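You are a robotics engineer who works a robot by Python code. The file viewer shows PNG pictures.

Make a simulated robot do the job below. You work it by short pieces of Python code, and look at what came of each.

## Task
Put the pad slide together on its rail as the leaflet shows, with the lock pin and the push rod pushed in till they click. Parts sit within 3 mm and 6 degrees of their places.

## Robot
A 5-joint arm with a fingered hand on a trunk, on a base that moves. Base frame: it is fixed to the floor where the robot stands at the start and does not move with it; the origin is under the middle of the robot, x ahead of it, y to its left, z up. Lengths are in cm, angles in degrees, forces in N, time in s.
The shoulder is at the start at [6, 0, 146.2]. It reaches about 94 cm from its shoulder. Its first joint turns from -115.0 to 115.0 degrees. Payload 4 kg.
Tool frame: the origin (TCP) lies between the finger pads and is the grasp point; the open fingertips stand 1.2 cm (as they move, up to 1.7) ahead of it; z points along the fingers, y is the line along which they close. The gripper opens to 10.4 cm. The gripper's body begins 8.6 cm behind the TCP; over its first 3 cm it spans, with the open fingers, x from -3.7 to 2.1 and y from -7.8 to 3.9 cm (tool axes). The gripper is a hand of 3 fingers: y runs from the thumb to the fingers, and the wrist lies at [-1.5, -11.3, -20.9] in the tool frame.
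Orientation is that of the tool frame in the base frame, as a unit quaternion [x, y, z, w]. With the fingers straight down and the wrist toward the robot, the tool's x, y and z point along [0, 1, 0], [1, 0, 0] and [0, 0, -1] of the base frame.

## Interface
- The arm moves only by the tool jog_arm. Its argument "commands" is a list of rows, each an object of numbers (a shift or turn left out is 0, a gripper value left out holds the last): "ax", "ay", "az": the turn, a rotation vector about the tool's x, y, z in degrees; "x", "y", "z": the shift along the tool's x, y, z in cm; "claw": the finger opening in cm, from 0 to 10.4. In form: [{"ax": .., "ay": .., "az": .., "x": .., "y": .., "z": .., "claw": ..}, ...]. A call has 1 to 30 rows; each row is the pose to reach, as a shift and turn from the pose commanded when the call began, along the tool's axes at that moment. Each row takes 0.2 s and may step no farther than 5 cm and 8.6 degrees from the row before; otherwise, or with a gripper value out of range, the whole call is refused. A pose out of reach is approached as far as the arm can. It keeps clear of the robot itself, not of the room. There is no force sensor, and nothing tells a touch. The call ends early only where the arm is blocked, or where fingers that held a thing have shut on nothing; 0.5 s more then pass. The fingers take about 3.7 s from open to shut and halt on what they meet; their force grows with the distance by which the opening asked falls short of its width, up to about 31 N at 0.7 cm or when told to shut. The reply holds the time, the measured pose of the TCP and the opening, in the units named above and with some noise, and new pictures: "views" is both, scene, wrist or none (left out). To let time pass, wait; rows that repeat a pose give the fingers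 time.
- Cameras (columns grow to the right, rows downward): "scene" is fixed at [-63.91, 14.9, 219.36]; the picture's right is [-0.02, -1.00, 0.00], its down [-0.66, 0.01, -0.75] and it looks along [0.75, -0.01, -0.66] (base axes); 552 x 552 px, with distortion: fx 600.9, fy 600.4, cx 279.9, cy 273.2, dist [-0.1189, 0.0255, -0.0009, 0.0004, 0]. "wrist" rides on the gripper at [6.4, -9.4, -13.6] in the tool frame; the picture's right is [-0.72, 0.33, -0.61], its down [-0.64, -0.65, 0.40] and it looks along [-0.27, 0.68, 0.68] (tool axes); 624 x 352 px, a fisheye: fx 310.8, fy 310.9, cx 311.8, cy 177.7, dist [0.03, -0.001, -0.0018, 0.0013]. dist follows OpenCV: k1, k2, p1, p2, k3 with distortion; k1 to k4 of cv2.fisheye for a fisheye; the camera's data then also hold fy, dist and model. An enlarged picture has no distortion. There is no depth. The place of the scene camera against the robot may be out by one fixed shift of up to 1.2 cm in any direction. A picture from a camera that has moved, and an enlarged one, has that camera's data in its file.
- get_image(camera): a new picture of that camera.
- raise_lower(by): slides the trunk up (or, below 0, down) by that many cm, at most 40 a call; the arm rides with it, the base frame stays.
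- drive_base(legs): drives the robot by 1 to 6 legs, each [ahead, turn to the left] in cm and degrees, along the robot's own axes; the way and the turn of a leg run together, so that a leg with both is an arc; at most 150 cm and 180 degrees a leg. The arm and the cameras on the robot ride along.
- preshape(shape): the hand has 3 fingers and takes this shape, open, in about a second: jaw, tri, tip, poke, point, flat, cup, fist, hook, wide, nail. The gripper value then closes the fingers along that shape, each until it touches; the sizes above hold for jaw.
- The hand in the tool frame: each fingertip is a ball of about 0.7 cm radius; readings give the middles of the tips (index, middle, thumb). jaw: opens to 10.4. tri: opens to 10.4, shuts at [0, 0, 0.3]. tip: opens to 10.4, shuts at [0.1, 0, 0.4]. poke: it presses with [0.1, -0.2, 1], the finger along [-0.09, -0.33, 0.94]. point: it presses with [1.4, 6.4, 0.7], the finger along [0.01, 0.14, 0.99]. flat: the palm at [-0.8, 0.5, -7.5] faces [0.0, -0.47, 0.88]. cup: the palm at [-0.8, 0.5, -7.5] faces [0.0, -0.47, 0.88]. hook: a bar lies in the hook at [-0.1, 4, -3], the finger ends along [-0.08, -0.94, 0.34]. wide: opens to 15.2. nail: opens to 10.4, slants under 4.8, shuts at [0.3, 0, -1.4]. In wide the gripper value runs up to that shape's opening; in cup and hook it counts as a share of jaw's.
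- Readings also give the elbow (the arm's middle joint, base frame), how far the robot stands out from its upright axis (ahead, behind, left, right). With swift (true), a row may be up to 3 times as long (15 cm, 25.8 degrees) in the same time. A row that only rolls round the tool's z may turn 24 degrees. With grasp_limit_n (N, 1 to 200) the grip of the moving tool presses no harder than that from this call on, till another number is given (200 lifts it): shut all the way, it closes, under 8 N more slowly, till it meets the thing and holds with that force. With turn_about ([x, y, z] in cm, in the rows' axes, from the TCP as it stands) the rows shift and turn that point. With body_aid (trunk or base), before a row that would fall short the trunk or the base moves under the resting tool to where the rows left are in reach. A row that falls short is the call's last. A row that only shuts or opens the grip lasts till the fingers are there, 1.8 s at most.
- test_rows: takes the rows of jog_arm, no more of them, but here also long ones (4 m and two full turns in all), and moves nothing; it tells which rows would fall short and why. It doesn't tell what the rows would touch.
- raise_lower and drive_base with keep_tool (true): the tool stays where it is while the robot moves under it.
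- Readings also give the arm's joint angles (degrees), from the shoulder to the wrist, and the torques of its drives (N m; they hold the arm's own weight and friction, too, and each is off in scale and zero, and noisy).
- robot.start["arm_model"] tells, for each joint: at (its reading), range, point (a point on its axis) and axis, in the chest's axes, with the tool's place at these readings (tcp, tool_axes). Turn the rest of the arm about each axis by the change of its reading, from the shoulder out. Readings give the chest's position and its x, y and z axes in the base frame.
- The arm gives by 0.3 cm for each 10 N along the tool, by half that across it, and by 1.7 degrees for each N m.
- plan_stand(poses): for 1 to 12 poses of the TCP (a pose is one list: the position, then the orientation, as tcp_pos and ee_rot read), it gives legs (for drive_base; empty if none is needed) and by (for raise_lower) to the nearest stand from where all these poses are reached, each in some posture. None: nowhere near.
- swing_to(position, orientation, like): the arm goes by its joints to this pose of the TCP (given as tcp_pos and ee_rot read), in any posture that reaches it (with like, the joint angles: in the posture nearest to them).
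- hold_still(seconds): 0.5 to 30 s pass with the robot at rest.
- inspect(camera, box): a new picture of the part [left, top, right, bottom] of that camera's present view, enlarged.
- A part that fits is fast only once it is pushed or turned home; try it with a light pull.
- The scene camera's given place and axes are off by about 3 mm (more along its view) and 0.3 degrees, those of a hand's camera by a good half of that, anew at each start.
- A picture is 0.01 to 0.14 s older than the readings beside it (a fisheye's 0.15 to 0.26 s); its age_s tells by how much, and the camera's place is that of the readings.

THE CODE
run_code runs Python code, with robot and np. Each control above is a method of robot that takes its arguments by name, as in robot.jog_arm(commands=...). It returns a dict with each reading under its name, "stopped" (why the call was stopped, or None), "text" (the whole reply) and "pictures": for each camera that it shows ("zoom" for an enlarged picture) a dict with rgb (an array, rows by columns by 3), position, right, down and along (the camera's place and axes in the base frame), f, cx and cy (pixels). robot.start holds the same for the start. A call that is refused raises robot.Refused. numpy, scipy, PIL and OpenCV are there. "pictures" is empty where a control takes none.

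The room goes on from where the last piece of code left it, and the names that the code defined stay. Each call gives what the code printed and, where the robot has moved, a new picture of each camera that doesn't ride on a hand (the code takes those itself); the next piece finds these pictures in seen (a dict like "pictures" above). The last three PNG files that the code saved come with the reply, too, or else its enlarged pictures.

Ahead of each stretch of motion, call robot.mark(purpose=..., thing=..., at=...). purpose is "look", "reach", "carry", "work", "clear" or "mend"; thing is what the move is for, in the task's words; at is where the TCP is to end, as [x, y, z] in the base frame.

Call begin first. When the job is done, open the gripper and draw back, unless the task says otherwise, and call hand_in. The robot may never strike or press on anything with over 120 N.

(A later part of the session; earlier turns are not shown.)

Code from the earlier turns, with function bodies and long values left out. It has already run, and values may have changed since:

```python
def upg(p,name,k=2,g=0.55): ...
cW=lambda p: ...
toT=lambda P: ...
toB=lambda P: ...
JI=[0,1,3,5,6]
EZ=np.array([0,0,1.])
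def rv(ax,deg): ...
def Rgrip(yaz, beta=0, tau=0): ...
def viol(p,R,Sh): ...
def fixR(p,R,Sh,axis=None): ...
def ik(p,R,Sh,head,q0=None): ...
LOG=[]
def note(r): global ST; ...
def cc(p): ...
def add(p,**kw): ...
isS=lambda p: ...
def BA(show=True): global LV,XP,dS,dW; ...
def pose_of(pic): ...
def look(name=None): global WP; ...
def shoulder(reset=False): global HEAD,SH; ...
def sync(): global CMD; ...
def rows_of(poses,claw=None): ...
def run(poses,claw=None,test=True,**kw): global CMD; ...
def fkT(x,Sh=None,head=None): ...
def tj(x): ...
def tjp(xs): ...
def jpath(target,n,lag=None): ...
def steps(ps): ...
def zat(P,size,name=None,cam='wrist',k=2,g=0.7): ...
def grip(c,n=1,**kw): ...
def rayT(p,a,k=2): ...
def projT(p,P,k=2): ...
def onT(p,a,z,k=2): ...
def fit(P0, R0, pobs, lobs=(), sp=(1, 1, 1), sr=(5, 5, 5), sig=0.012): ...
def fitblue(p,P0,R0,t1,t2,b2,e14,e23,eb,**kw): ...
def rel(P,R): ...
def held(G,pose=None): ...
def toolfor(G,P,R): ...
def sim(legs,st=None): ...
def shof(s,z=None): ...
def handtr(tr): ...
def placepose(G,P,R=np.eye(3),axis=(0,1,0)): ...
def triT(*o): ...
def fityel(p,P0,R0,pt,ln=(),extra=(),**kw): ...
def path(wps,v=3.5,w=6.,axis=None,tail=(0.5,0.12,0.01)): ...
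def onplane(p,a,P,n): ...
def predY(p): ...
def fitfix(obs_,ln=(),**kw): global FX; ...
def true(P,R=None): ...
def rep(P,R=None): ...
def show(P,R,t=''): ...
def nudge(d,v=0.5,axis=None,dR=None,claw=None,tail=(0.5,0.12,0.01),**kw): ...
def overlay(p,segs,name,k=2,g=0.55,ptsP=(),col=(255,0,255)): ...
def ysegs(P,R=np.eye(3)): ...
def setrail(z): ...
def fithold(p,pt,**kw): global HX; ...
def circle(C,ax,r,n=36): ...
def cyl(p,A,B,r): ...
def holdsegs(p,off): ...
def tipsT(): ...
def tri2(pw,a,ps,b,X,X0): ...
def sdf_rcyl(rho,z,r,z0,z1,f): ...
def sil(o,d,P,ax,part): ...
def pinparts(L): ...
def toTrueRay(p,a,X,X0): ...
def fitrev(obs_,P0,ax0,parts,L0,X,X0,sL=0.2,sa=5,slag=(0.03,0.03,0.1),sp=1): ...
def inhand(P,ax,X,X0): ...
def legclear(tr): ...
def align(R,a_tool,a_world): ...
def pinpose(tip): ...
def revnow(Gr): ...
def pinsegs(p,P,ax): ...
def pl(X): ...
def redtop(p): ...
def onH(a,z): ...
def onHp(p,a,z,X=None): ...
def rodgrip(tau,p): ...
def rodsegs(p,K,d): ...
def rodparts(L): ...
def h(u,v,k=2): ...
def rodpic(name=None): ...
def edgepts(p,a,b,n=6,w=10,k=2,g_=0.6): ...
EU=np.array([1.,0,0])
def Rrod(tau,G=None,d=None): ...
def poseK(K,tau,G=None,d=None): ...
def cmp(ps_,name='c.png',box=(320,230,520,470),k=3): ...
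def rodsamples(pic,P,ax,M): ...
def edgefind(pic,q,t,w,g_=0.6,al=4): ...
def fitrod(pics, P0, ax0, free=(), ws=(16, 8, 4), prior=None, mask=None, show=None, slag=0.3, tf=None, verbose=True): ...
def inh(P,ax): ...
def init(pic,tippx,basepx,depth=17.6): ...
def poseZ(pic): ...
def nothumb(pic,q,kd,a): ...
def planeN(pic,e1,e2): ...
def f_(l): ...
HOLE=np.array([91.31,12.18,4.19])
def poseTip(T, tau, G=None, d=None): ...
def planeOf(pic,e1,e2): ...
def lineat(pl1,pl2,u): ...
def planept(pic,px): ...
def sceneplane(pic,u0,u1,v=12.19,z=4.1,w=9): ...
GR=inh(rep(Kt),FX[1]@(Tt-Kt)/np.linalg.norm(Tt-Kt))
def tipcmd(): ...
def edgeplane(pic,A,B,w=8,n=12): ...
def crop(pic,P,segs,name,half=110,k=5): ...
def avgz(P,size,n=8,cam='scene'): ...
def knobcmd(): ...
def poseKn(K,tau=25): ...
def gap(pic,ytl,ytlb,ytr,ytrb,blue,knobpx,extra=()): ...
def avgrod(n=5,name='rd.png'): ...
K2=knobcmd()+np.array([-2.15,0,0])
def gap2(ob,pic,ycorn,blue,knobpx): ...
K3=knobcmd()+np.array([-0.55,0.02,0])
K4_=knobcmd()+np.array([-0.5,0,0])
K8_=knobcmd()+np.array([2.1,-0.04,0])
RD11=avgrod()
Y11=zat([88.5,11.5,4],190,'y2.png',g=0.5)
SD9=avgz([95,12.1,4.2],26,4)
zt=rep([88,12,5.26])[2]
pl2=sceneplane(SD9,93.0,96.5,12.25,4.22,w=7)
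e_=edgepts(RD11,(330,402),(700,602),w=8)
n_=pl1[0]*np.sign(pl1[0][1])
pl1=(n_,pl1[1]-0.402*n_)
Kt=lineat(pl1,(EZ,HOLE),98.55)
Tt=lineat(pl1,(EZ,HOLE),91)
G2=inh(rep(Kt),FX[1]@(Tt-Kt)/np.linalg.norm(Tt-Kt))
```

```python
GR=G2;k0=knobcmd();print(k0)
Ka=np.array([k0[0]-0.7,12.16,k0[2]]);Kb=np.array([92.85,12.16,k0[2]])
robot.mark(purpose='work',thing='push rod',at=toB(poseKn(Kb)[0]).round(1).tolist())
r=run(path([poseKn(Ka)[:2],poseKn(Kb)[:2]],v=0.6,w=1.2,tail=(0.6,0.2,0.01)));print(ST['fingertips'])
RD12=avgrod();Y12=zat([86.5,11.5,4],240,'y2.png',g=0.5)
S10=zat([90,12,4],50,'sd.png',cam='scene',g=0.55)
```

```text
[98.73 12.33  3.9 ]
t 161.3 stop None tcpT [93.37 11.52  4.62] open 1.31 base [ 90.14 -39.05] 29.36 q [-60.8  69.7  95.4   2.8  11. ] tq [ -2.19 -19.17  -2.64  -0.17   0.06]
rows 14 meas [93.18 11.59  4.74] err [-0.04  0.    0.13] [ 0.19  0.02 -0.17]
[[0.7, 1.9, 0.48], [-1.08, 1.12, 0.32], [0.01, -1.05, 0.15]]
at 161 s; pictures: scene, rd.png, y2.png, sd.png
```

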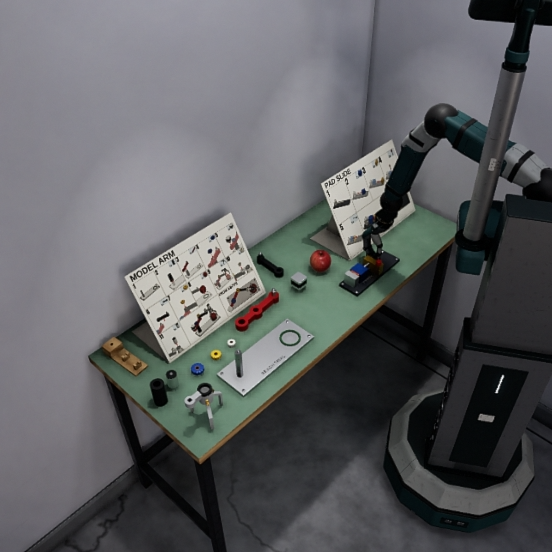

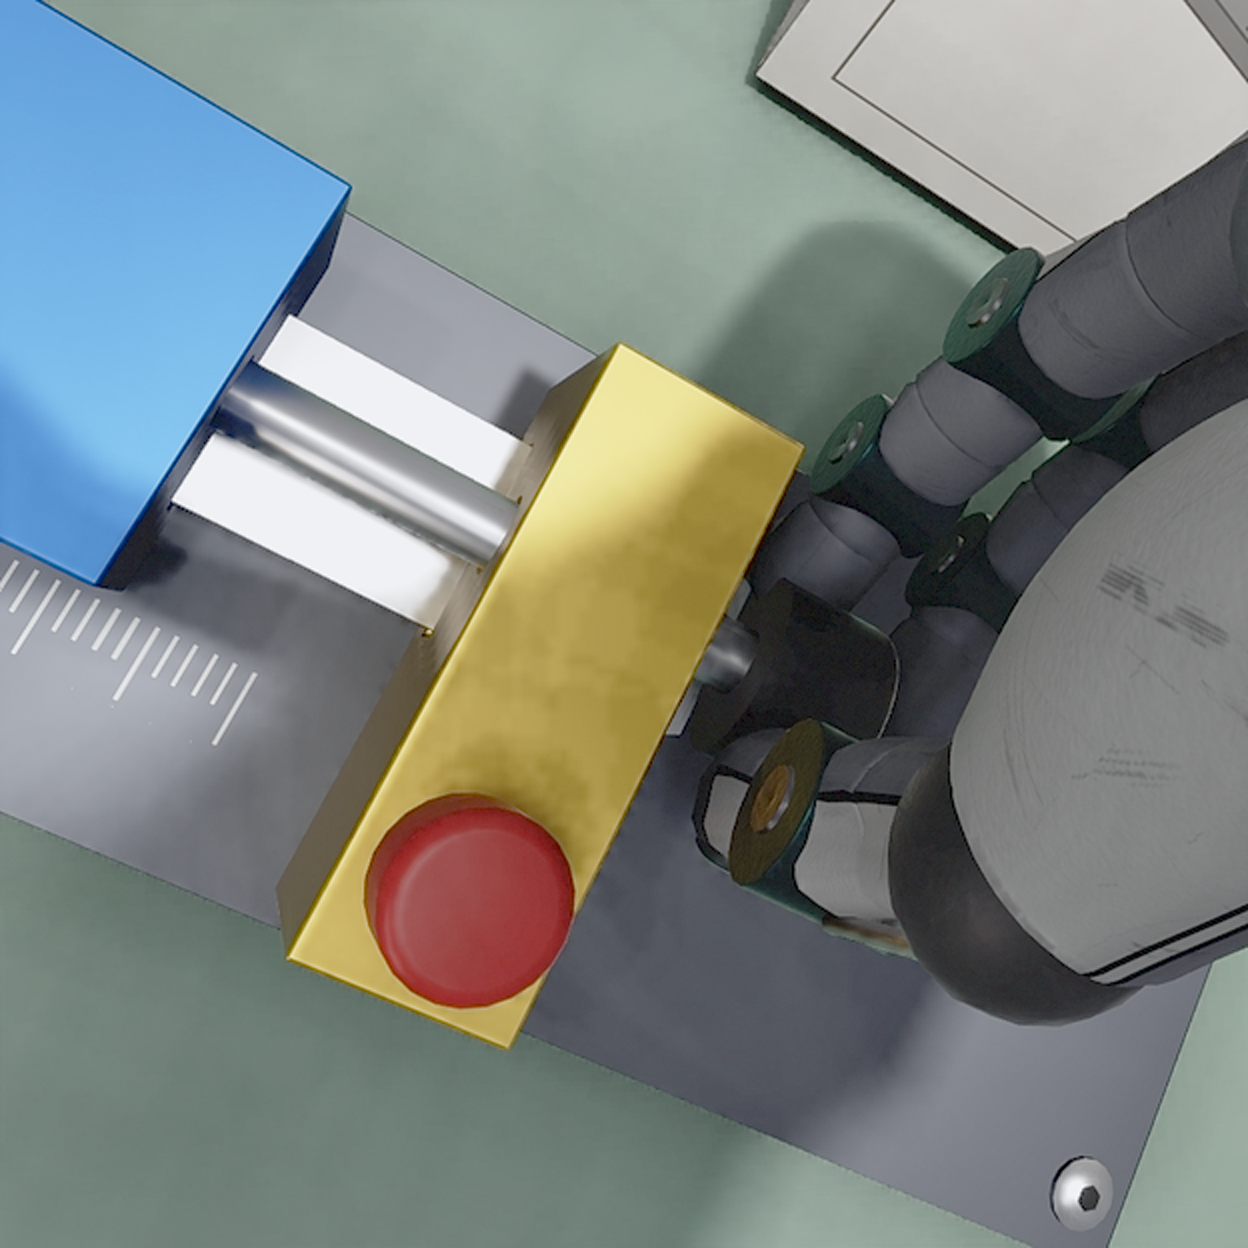

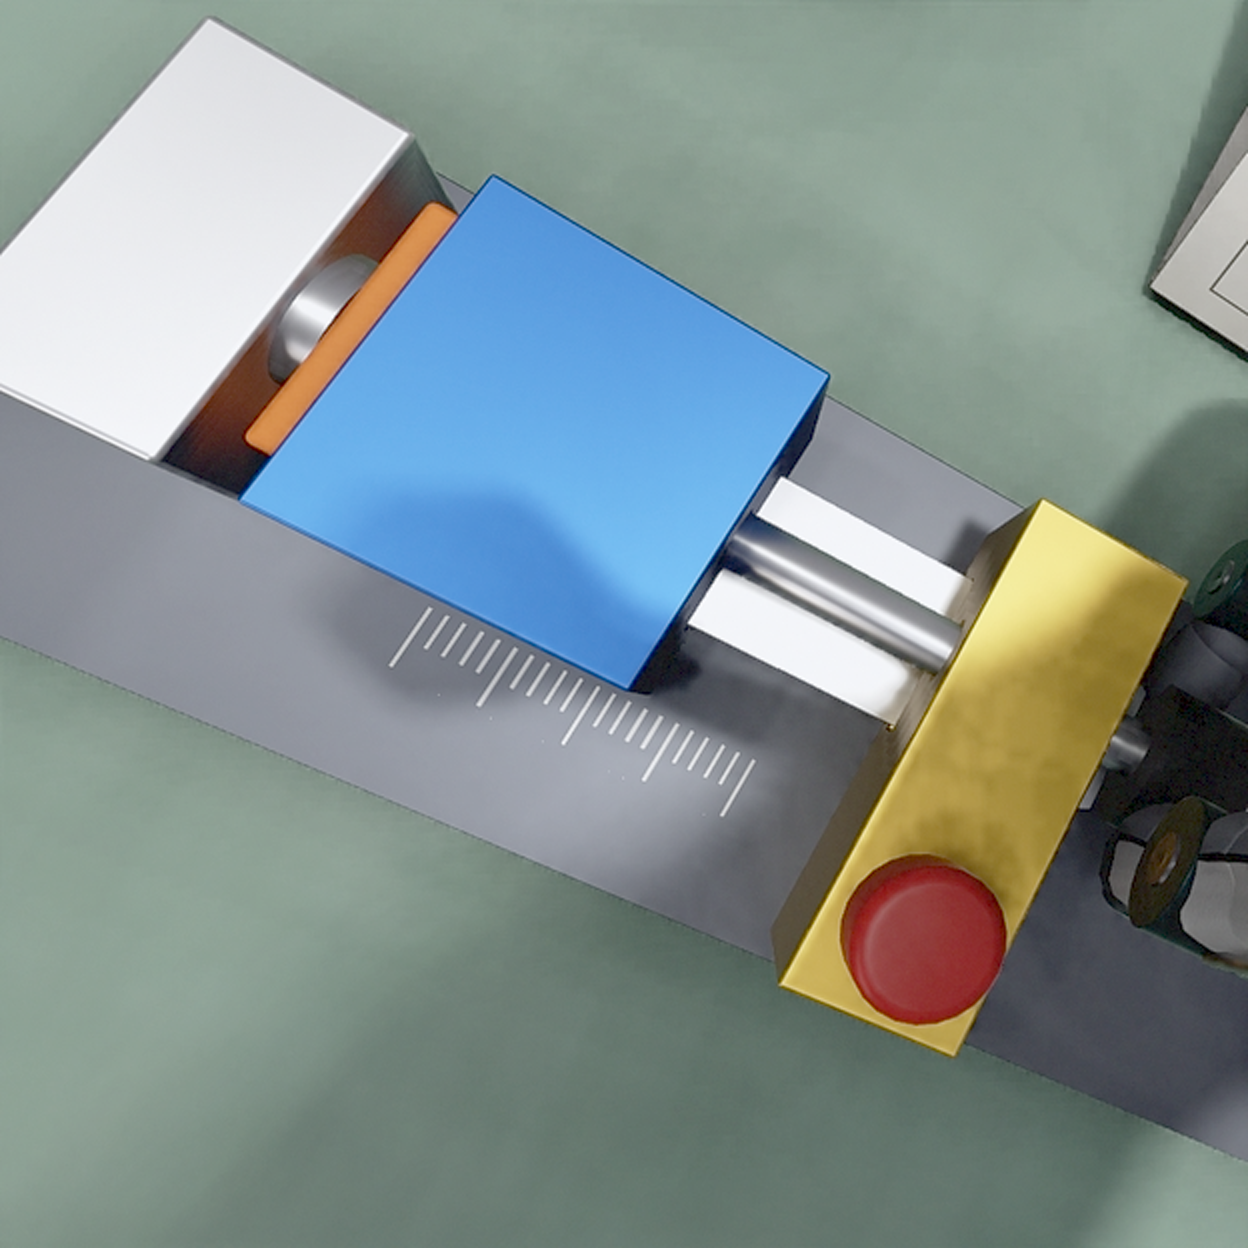

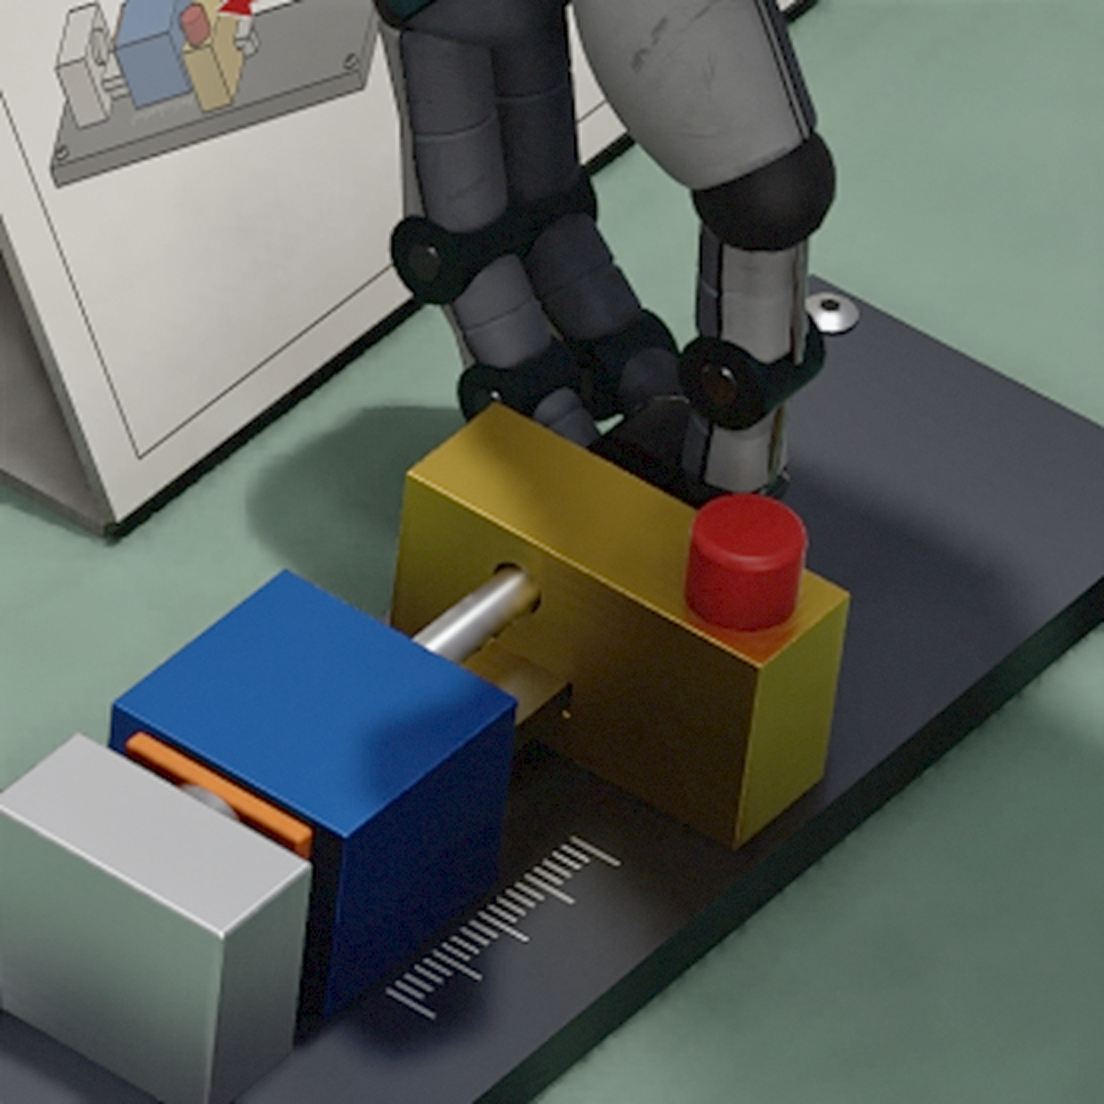

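```python
gap2([(Y12,'o0',(391,666)),(Y12,'o20',(722,816)),(Y12,'i20',(754,760)),(Y12,'o10',(564,743)),(Y12,'anvTFR',(157,463)),(Y12,'anvTBR',(414,135)),(RD12,'screwFR',(1089,1198)),(RD12,'o20',(215,744)),(RD12,'o10',(14,653))],RD12,[(619,342),(805,446),(286,959),(511,1050)],[(352,186),(98,587)],[(692,718),(755,598)])
Kc=knobcmd()+np.array([-0.95,-0.03,0])
r=run(path([poseKn(Kc)[:2]],v=0.3,tail=(0.6,0.2,0.01)));print(ST['fingertips'])
RD13=avgrod();Y13=zat([86.5,11.5,4],240,'y2.png',g=0.5)
```

```text
fit [91.98 12.21  1.08] rpy [-0.12 -0.09 -0.14] maxres 1.9 sd [0.01 0.01 0.02 0.12 0.1  0.04]
 offset [-0.02  0.05 -0.21]
yellow [[88.95, 14.41], [91.32, 14.45], [88.97, 7.52], [91.36, 7.55]] yaw 0.3
blue back [array([85.83, 14.42,  5.27]), array([85.79,  9.84,  5.26])]
knob front [92.03 92.09] distance to blue [6.22 6.28]
t 162.6 stop None tcpT [93.18 11.55  4.47] open 1.41 base [ 90.16 -39.03] 29.26 q [-61.1  69.7  95.2   3.3  11.3] tq [-10.43 -19.04  -3.1   -0.07   0.52]
rows 6 meas [92.98 11.64  4.69] err [0.7  0.08 0.08] [-0.09 -0.03 -0.2 ]
[[0.7, 1.9, 0.48], [-1.17, 1.21, 0.32], [-0.06, -0.97, 0.21]]
at 163 s; pictures: scene, rd.png, y2.png
```

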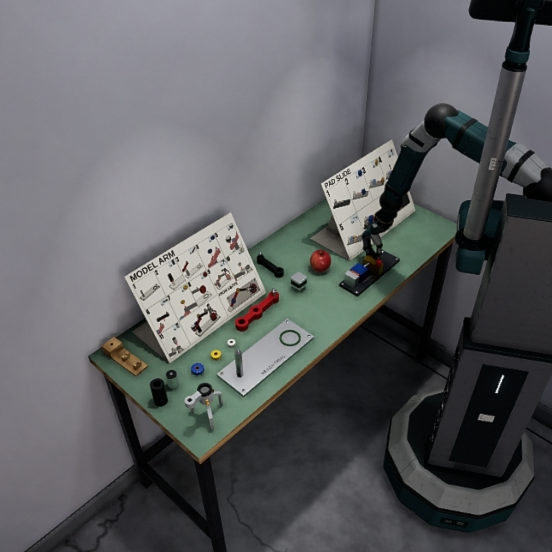

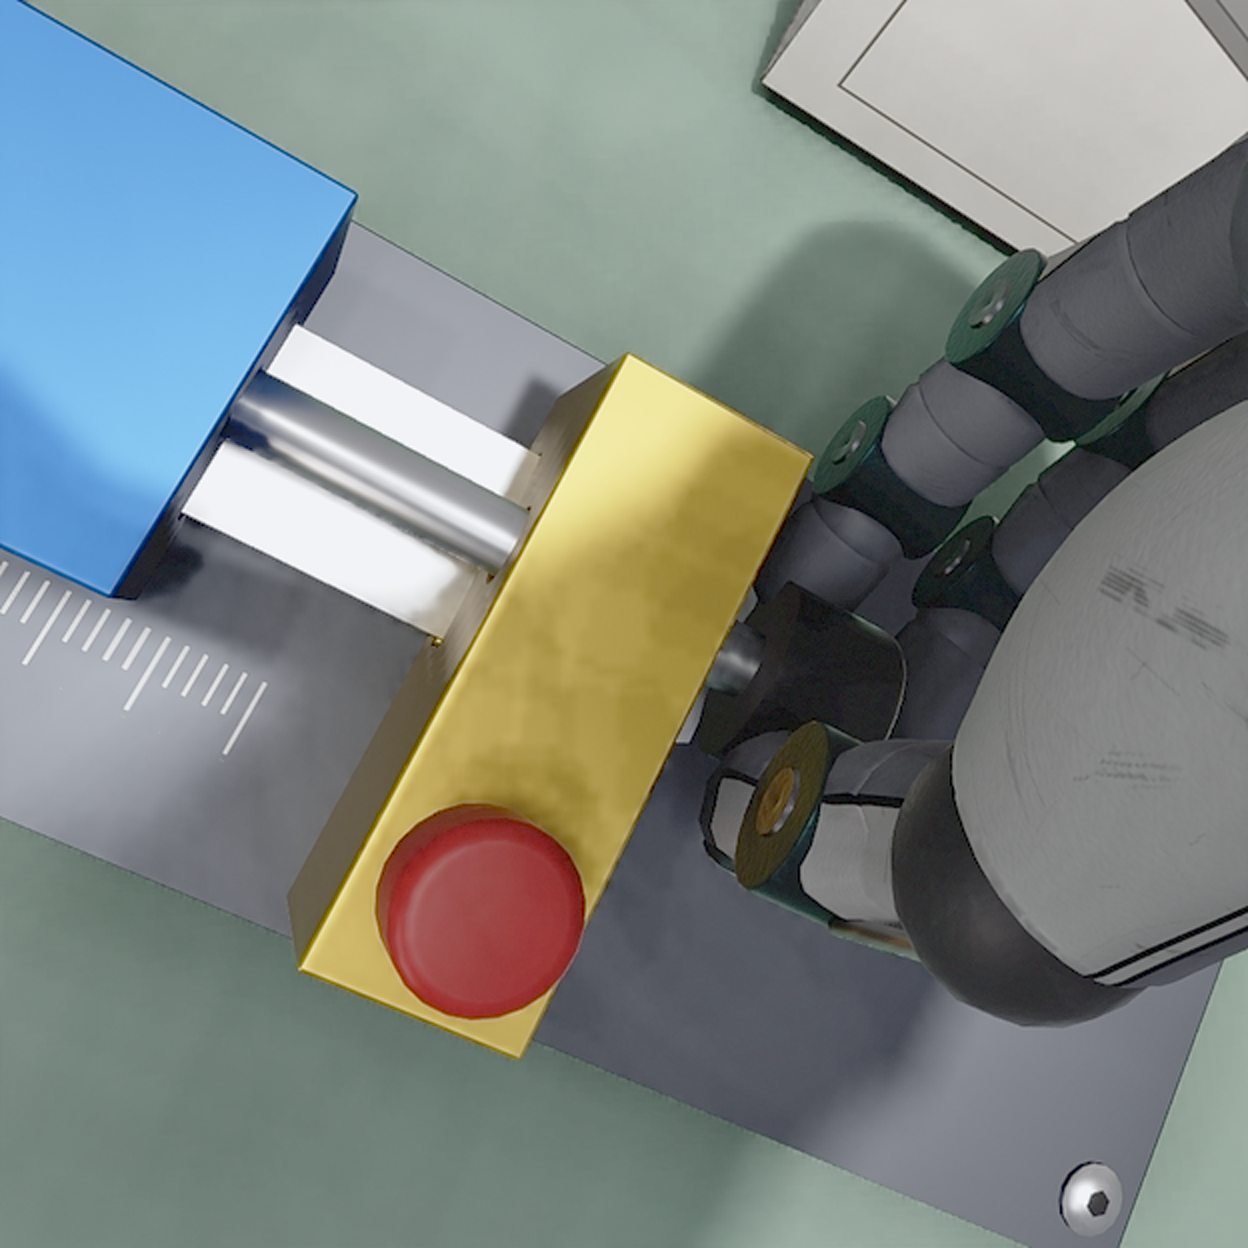

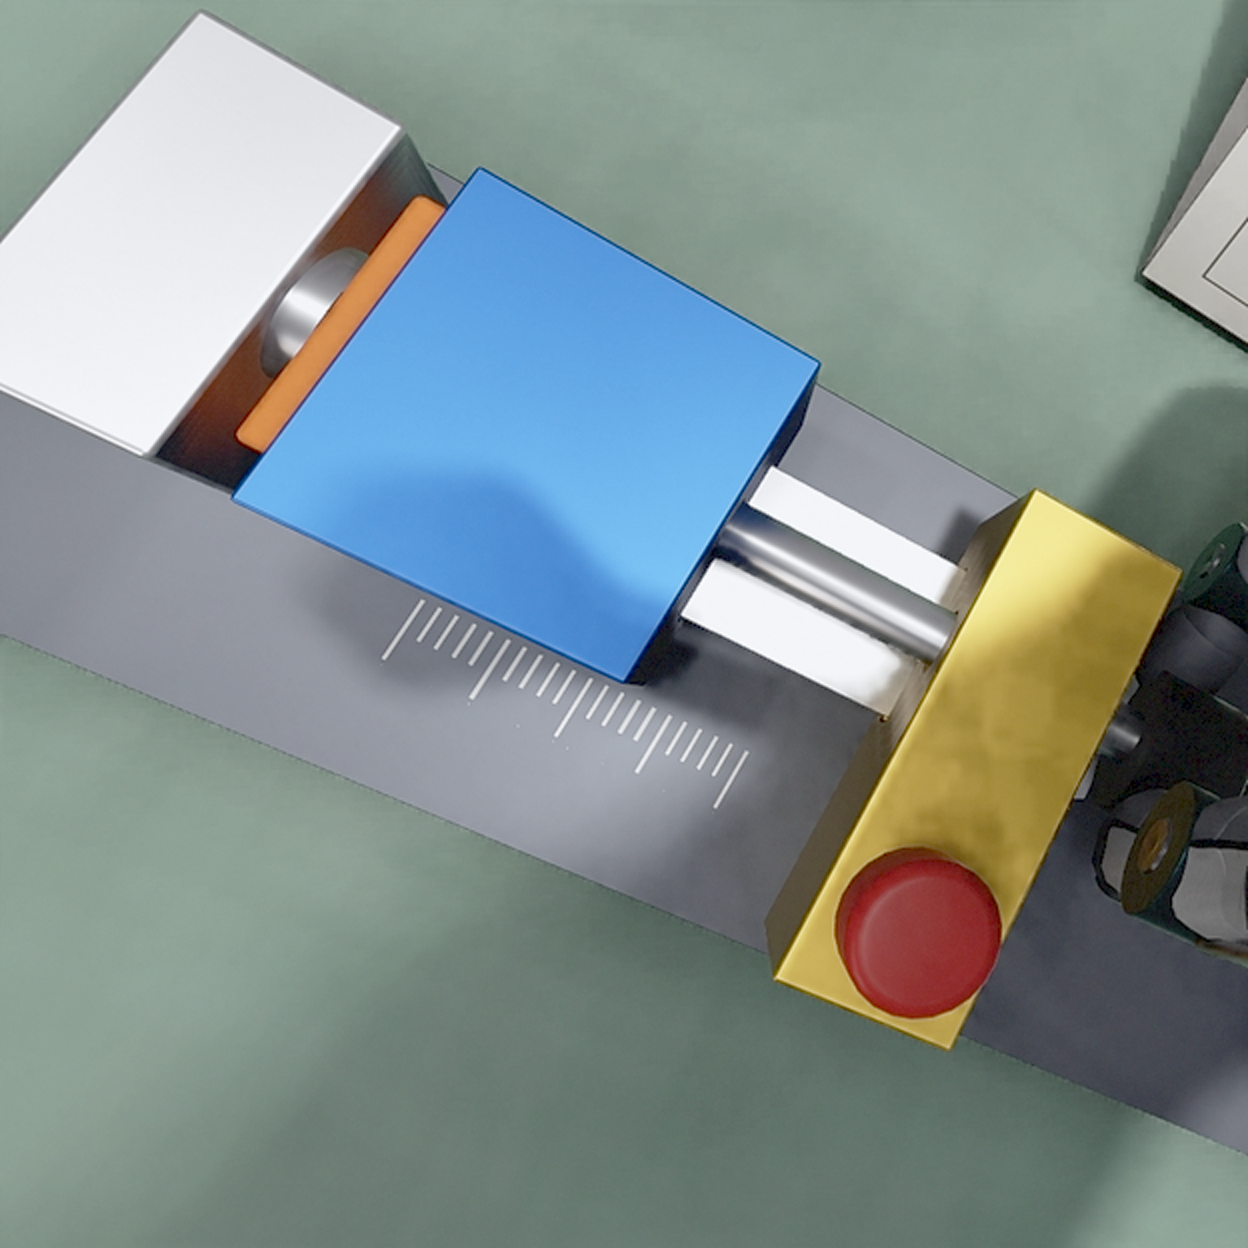

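```python
gap2([(Y13,'o0',(384,659)),(Y13,'o20',(715,807)),(Y13,'i20',(746,752)),(Y13,'o10',(557,736)),(Y13,'anvTFR',(149,457)),(Y13,'anvTBR',(405,129)),(RD13,'screwFR',(1098,1203)),(RD13,'o20',(226,753)),(RD13,'o10',(26,663))],RD13,[(628,352),(813,455),(298,969),(522,1059)],[(358,194),(112,597)],[(698,720),(761,600)])
Kd=knobcmd()+np.array([-0.55,-0.02,0])
r=run(path([poseKn(Kd)[:2]],v=0.3,tail=(0.6,0.2,0.01)));print(ST['fingertips'])
RD14=avgrod();Y14=zat([86.5,11.5,4],240,'y2.png',g=0.5)
```

```text
fit [91.92 12.2   1.02] rpy [-0.24 -0.14 -0.  ] maxres 1.7 sd [0.01 0.01 0.02 0.12 0.1  0.04]
 offset [-0.08  0.04 -0.27]
yellow [[88.96, 14.42], [91.32, 14.45], [88.98, 7.53], [91.37, 7.55]] yaw 0.3
blue back [array([85.79, 14.45,  5.28]), array([85.8 ,  9.88,  5.26])]
knob front [91.98 92.02] distance to blue [6.18 6.22]
t 164.0 stop None tcpT [93.01 11.41  4.65] open 1.47 base [ 90.15 -39.04] 29.26 q [-61.3  69.7  95.2   3.3  11.6] tq [-15.24 -18.08  -2.77  -0.19   0.68]
rows 5 meas [92.89 11.64  4.68] err [1.16 0.1  0.07] [-0.05 -0.04 -0.31]
[[0.65, 1.91, 0.45], [-1.22, 1.21, 0.15], [-0.18, -0.89, 0.1]]
at 164 s; pictures: scene, rd.png, y2.png
```

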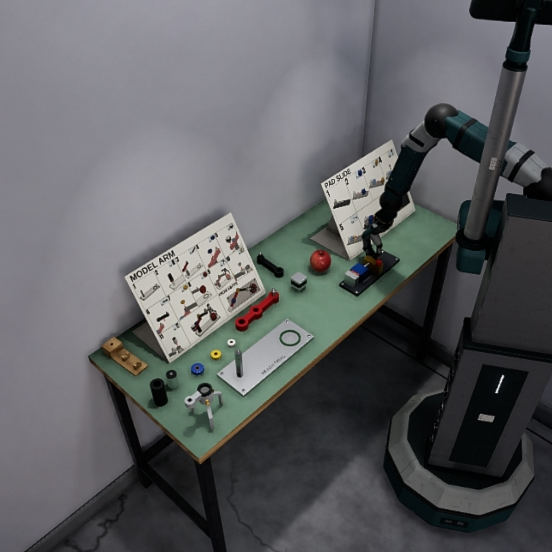

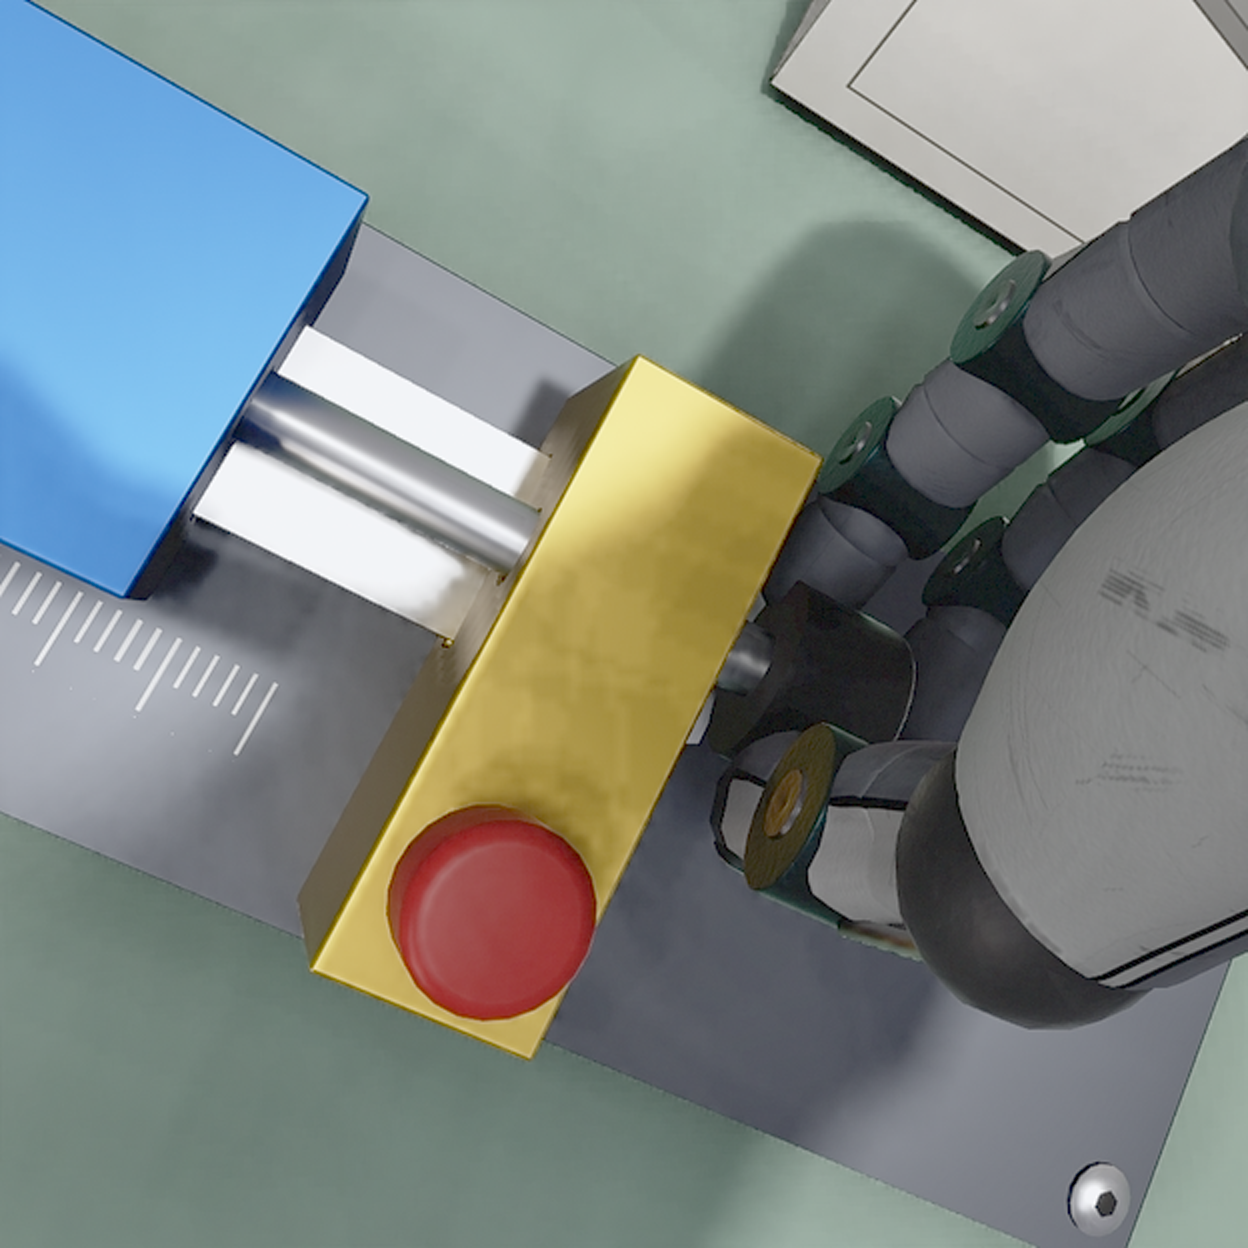

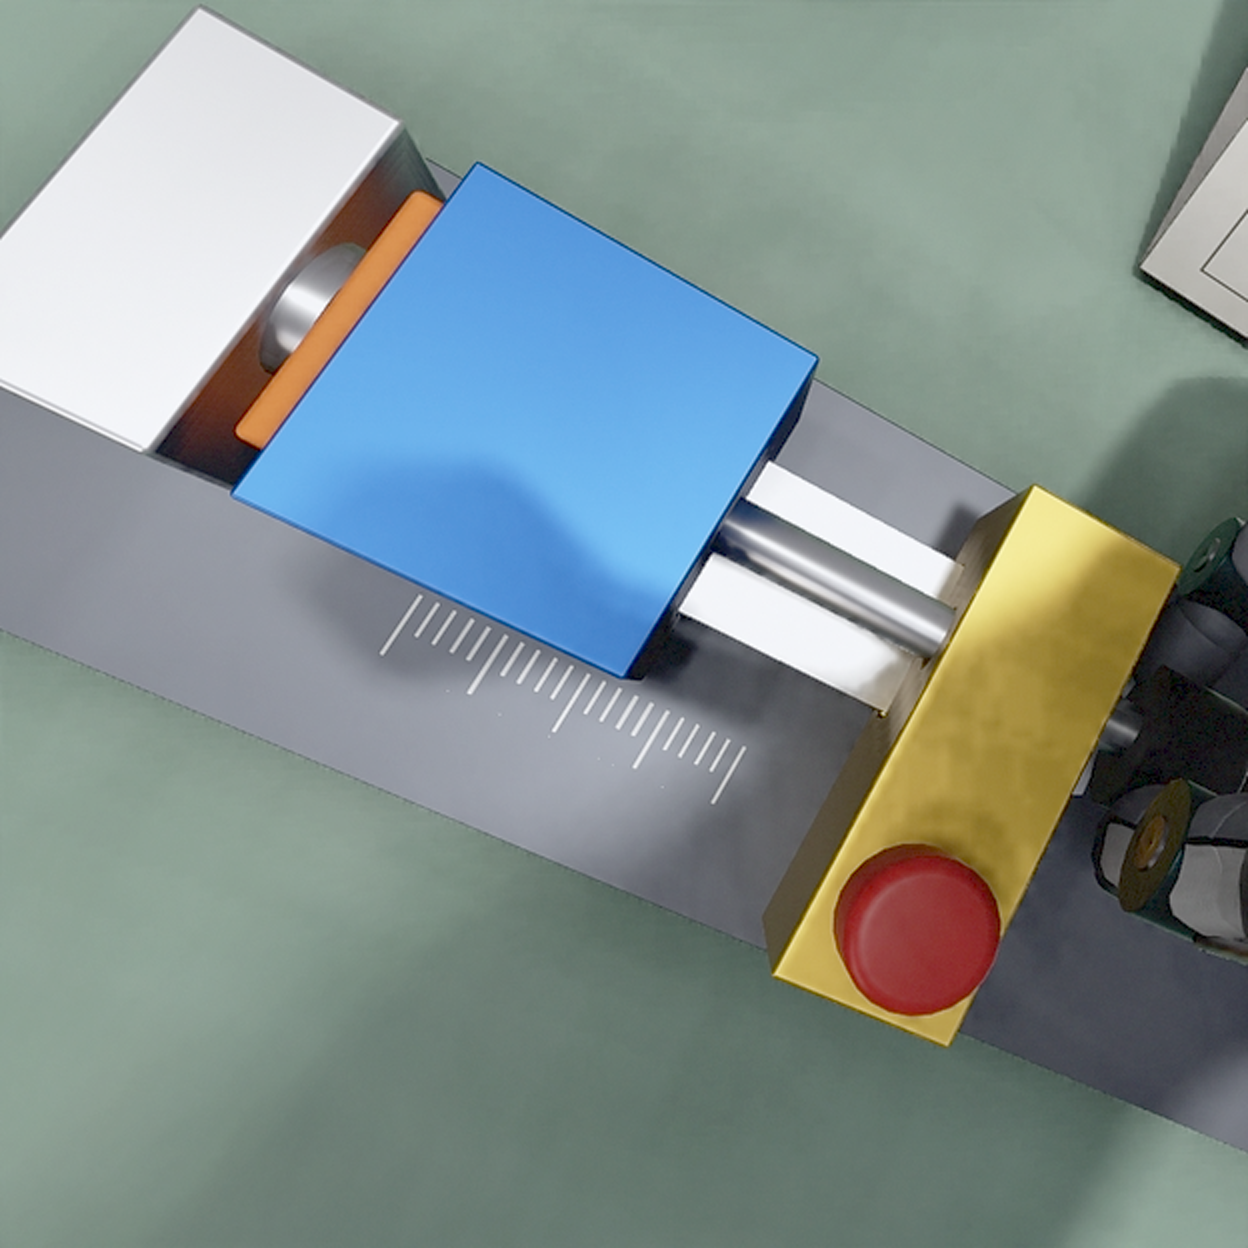

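```python
Ke=np.array([96.2,12.14,knobcmd()[2]])
r=run(path([poseKn(Ke)[:2]],v=0.6,tail=(0.7,0.45,0.2,0.01)));print(ST['fingertips'])
RD15=avgrod();Y15=zat([86.5,11.5,4],240,'y2.png',g=0.5)
```

```text
t 166.7 stop None tcpT [96.45 11.49  4.54] open 1.42 base [ 90.14 -39.04] 29.36 q [-57.3  69.8  95.1   3.    7.2] tq [  0.15 -19.16  -2.87  -0.23  -0.07]
rows 12 meas [96.45 11.57  4.59] err [-0.12 -0.   -0.03] [0.12 0.02 0.09]
[[0.65, 1.82, 0.5], [-1.09, 1.11, 0.12], [0.0, -1.04, 0.31]]
at 167 s; pictures: scene, rd.png, y2.png
```

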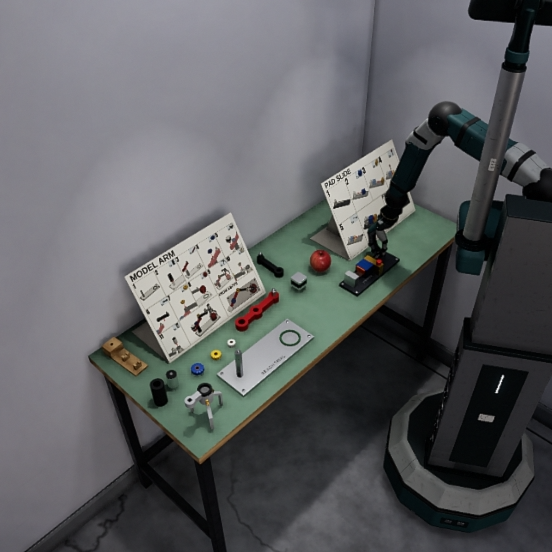

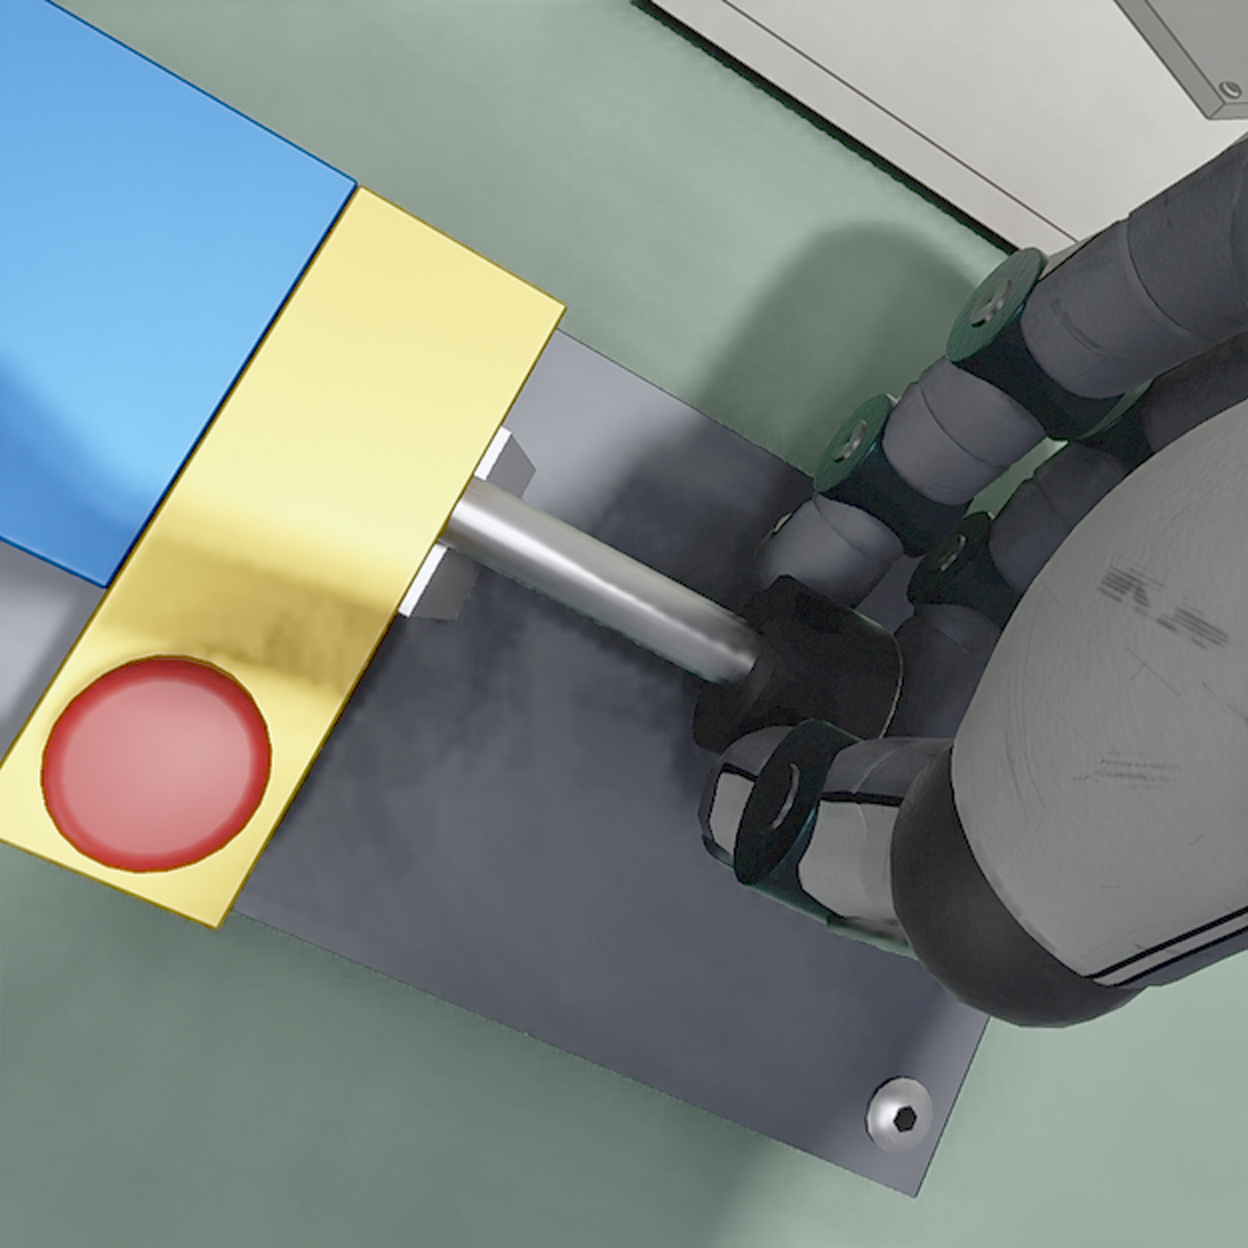

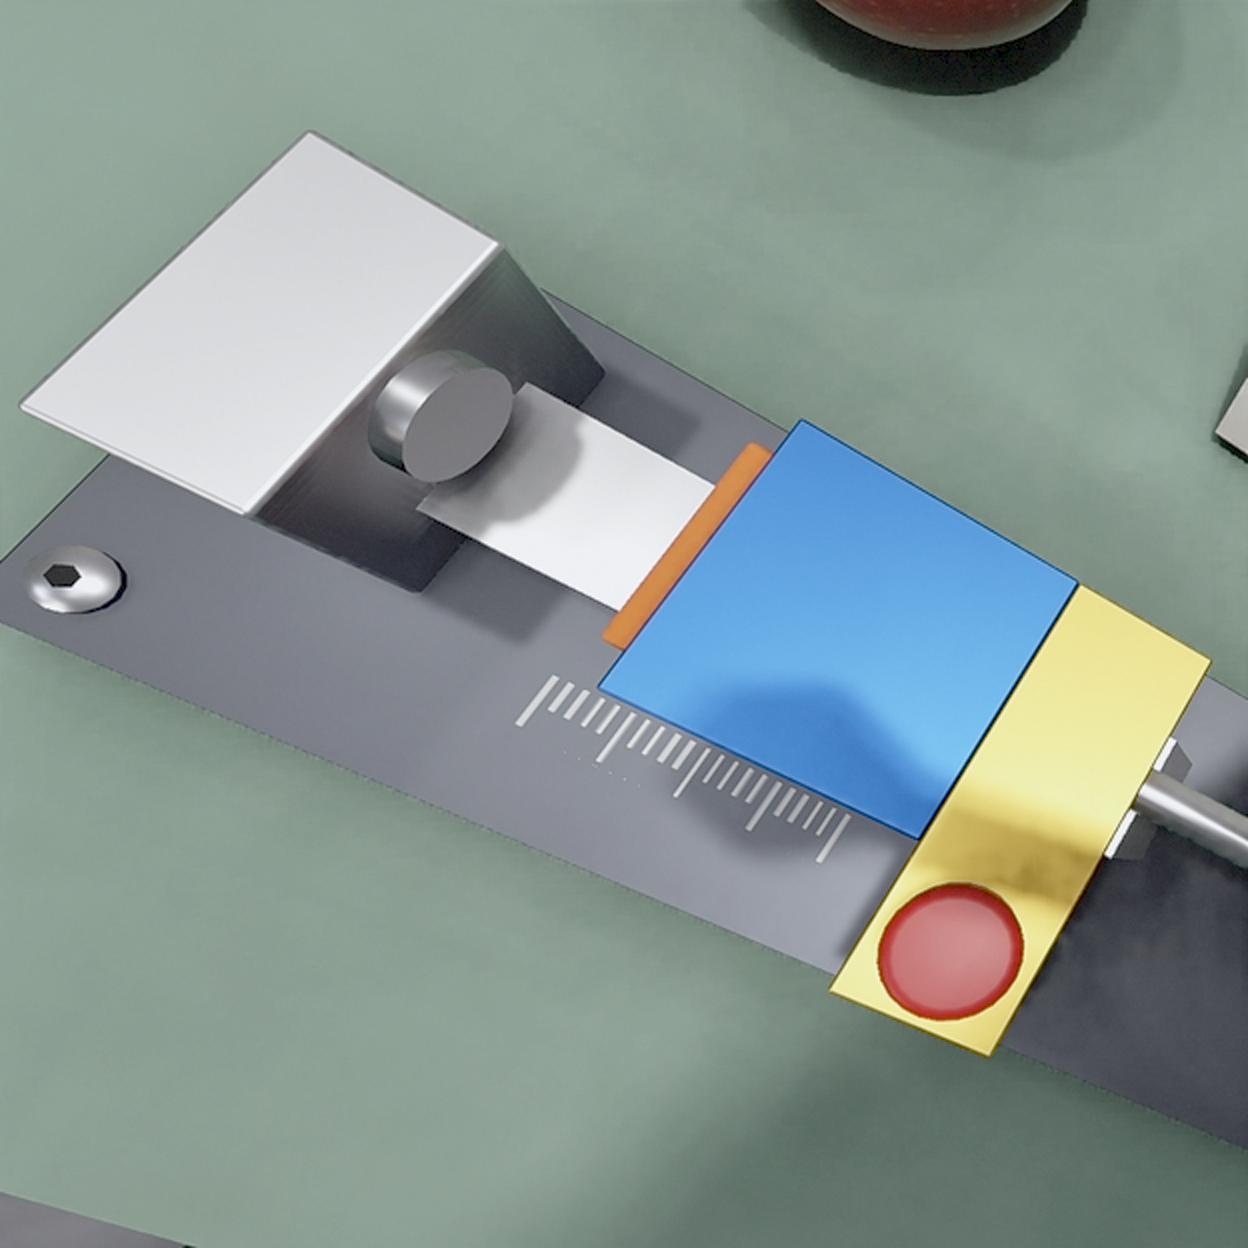

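```python
gap2([(Y15,'o0',(519,724)),(Y15,'o20',(819,862)),(Y15,'i20',(848,816)),(Y15,'o10',(676,796)),(Y15,'anvTFR',(248,516)),(Y15,'anvTBR',(502,244)),(RD15,'screwFR',(905,1118)),(RD15,'pFR',(916,1197))],RD15,[(360,185),(568,307),(-35,826),(219,929)],[(358,183),(107,588)],[(694,715),(757,596)])
r=run(path([poseKn(knobcmd()+np.array([0.25,0,0]))[:2]],v=0.3,tail=(0.4,0.01)));print(ST['fingertips'])
RD16=avgrod()
```

```text
fit [92.17 12.18  0.98] rpy [-0.09 -0.03 -0.07] maxres 1.2 sd [0.01 0.   0.01 0.11 0.1  0.03]
 offset [ 0.17  0.02 -0.31]
yellow [[88.96, 14.42], [91.35, 14.42], [89.0, 7.52], [91.36, 7.55]] yaw 0.2
blue back [array([88.93, 14.42,  5.26]), array([88.95,  9.86,  5.26])]
knob front [95.12 95.17] distance to blue [6.18 6.23]
t 167.6 stop None tcpT [96.73 11.54  4.53] open 1.35 base [ 90.14 -39.05] 29.36 q [-56.8  69.8  94.9   3.3   6.8] tq [  0.5  -19.95  -3.16  -0.15  -0.14]
rows 3 meas [96.8  11.57  4.69] err [-0.01  0.    0.08] [ 0.06 -0.16  0.13]
[[0.65, 1.82, 0.5], [-1.13, 1.01, 0.17], [-0.05, -1.01, 0.19]]
at 168 s; pictures: scene, rd.png
```

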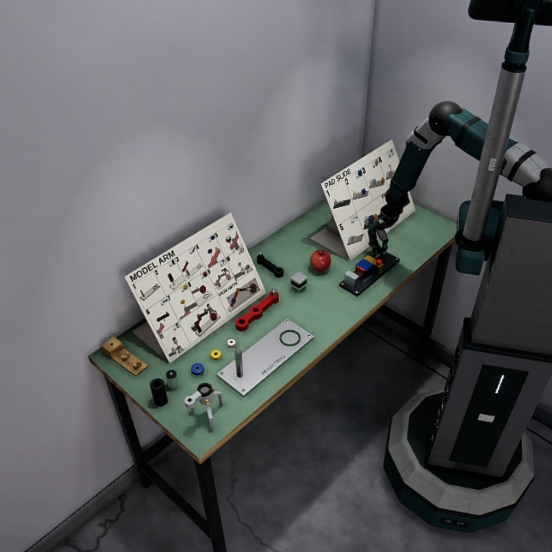

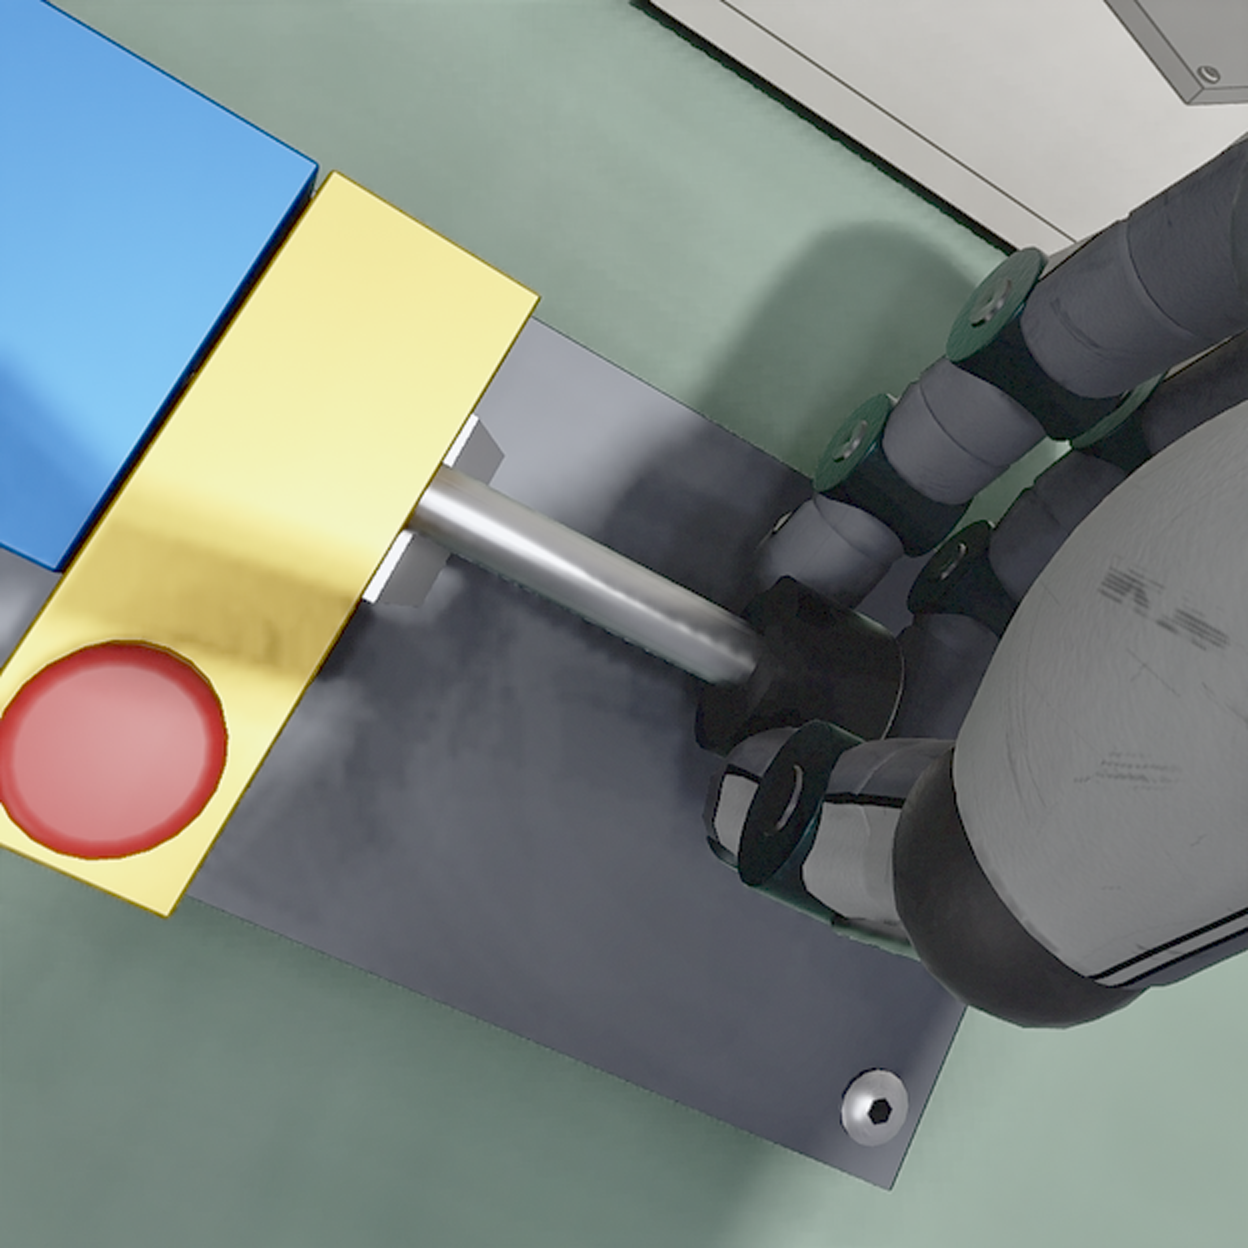

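```python
Y16=zat([86.5,11.5,4],240,'y2.png',g=0.5)
for L in LOG:
    if 80<L['time']<102: print(L['time'],toT(L['tcp_pos']),L['opening'],np.array(L['joint torques'])[JI])
S11=avgz([88.5,10,3],24,5);upg(S11,'sd.png',2,0.4)
```

```text
81.6 [90.15  8.47 12.1 ] 0.94 [  0.08 -16.48  -1.53  -0.64   0.01]
83.1 [90.28  8.5  11.12] 0.97 [ -0.61 -16.75  -1.56  -0.78  -0.03]
84.1 [90.5   8.56 10.97] 0.97 [ -0.45 -16.91  -1.06  -0.67  -0.02]
86.0 [90.48  8.56  7.05] 1.1 [  1.6  -13.39  -0.97   0.26  -0.32]
87.1 [90.28  8.41  6.66] 0.99 [ -0.04 -14.03  -1.07  -0.14  -0.16]
88.6 [90.38  8.57  6.42] 1.08 [  2.37 -10.25  -0.82   0.9   -0.34]
89.6 [90.37  8.51  6.24] 0.99 [-0.59 -8.39  0.98  1.64 -0.18]
91.5 [90.49  8.41  6.35] 3.29 [ -0.06 -15.54  -0.78  -0.25  -0.04]
93.1 [90.89 10.85  7.97] 3.12 [  0.01 -17.47  -1.78  -0.76  -0.13]
95.0 [90.51 10.67  7.57] 3.13 [-1.36 -2.54  1.79  2.44 -0.51]
96.9 [90.33  8.66  6.51] 3.16 [ -0.09 -17.03  -1.07  -0.57  -0.14]
98.4 [90.32  8.31  6.59] 1.8 [  0.63 -18.31  -3.02  -1.32  -0.05]
99.4 [90.25  8.44  6.63] 1.44 [ -0.66 -19.23  -2.61  -1.41   0.03]
100.1 [90.28  8.35  6.94] 1.36 [  0.37 -20.48  -2.47  -1.6    0.02]
101.3 [90.36  8.41  7.02] 3.46 [ -0.88 -16.64  -1.62  -0.69  -0.06]
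at 168 s; pictures: y2.png, sd.png
```

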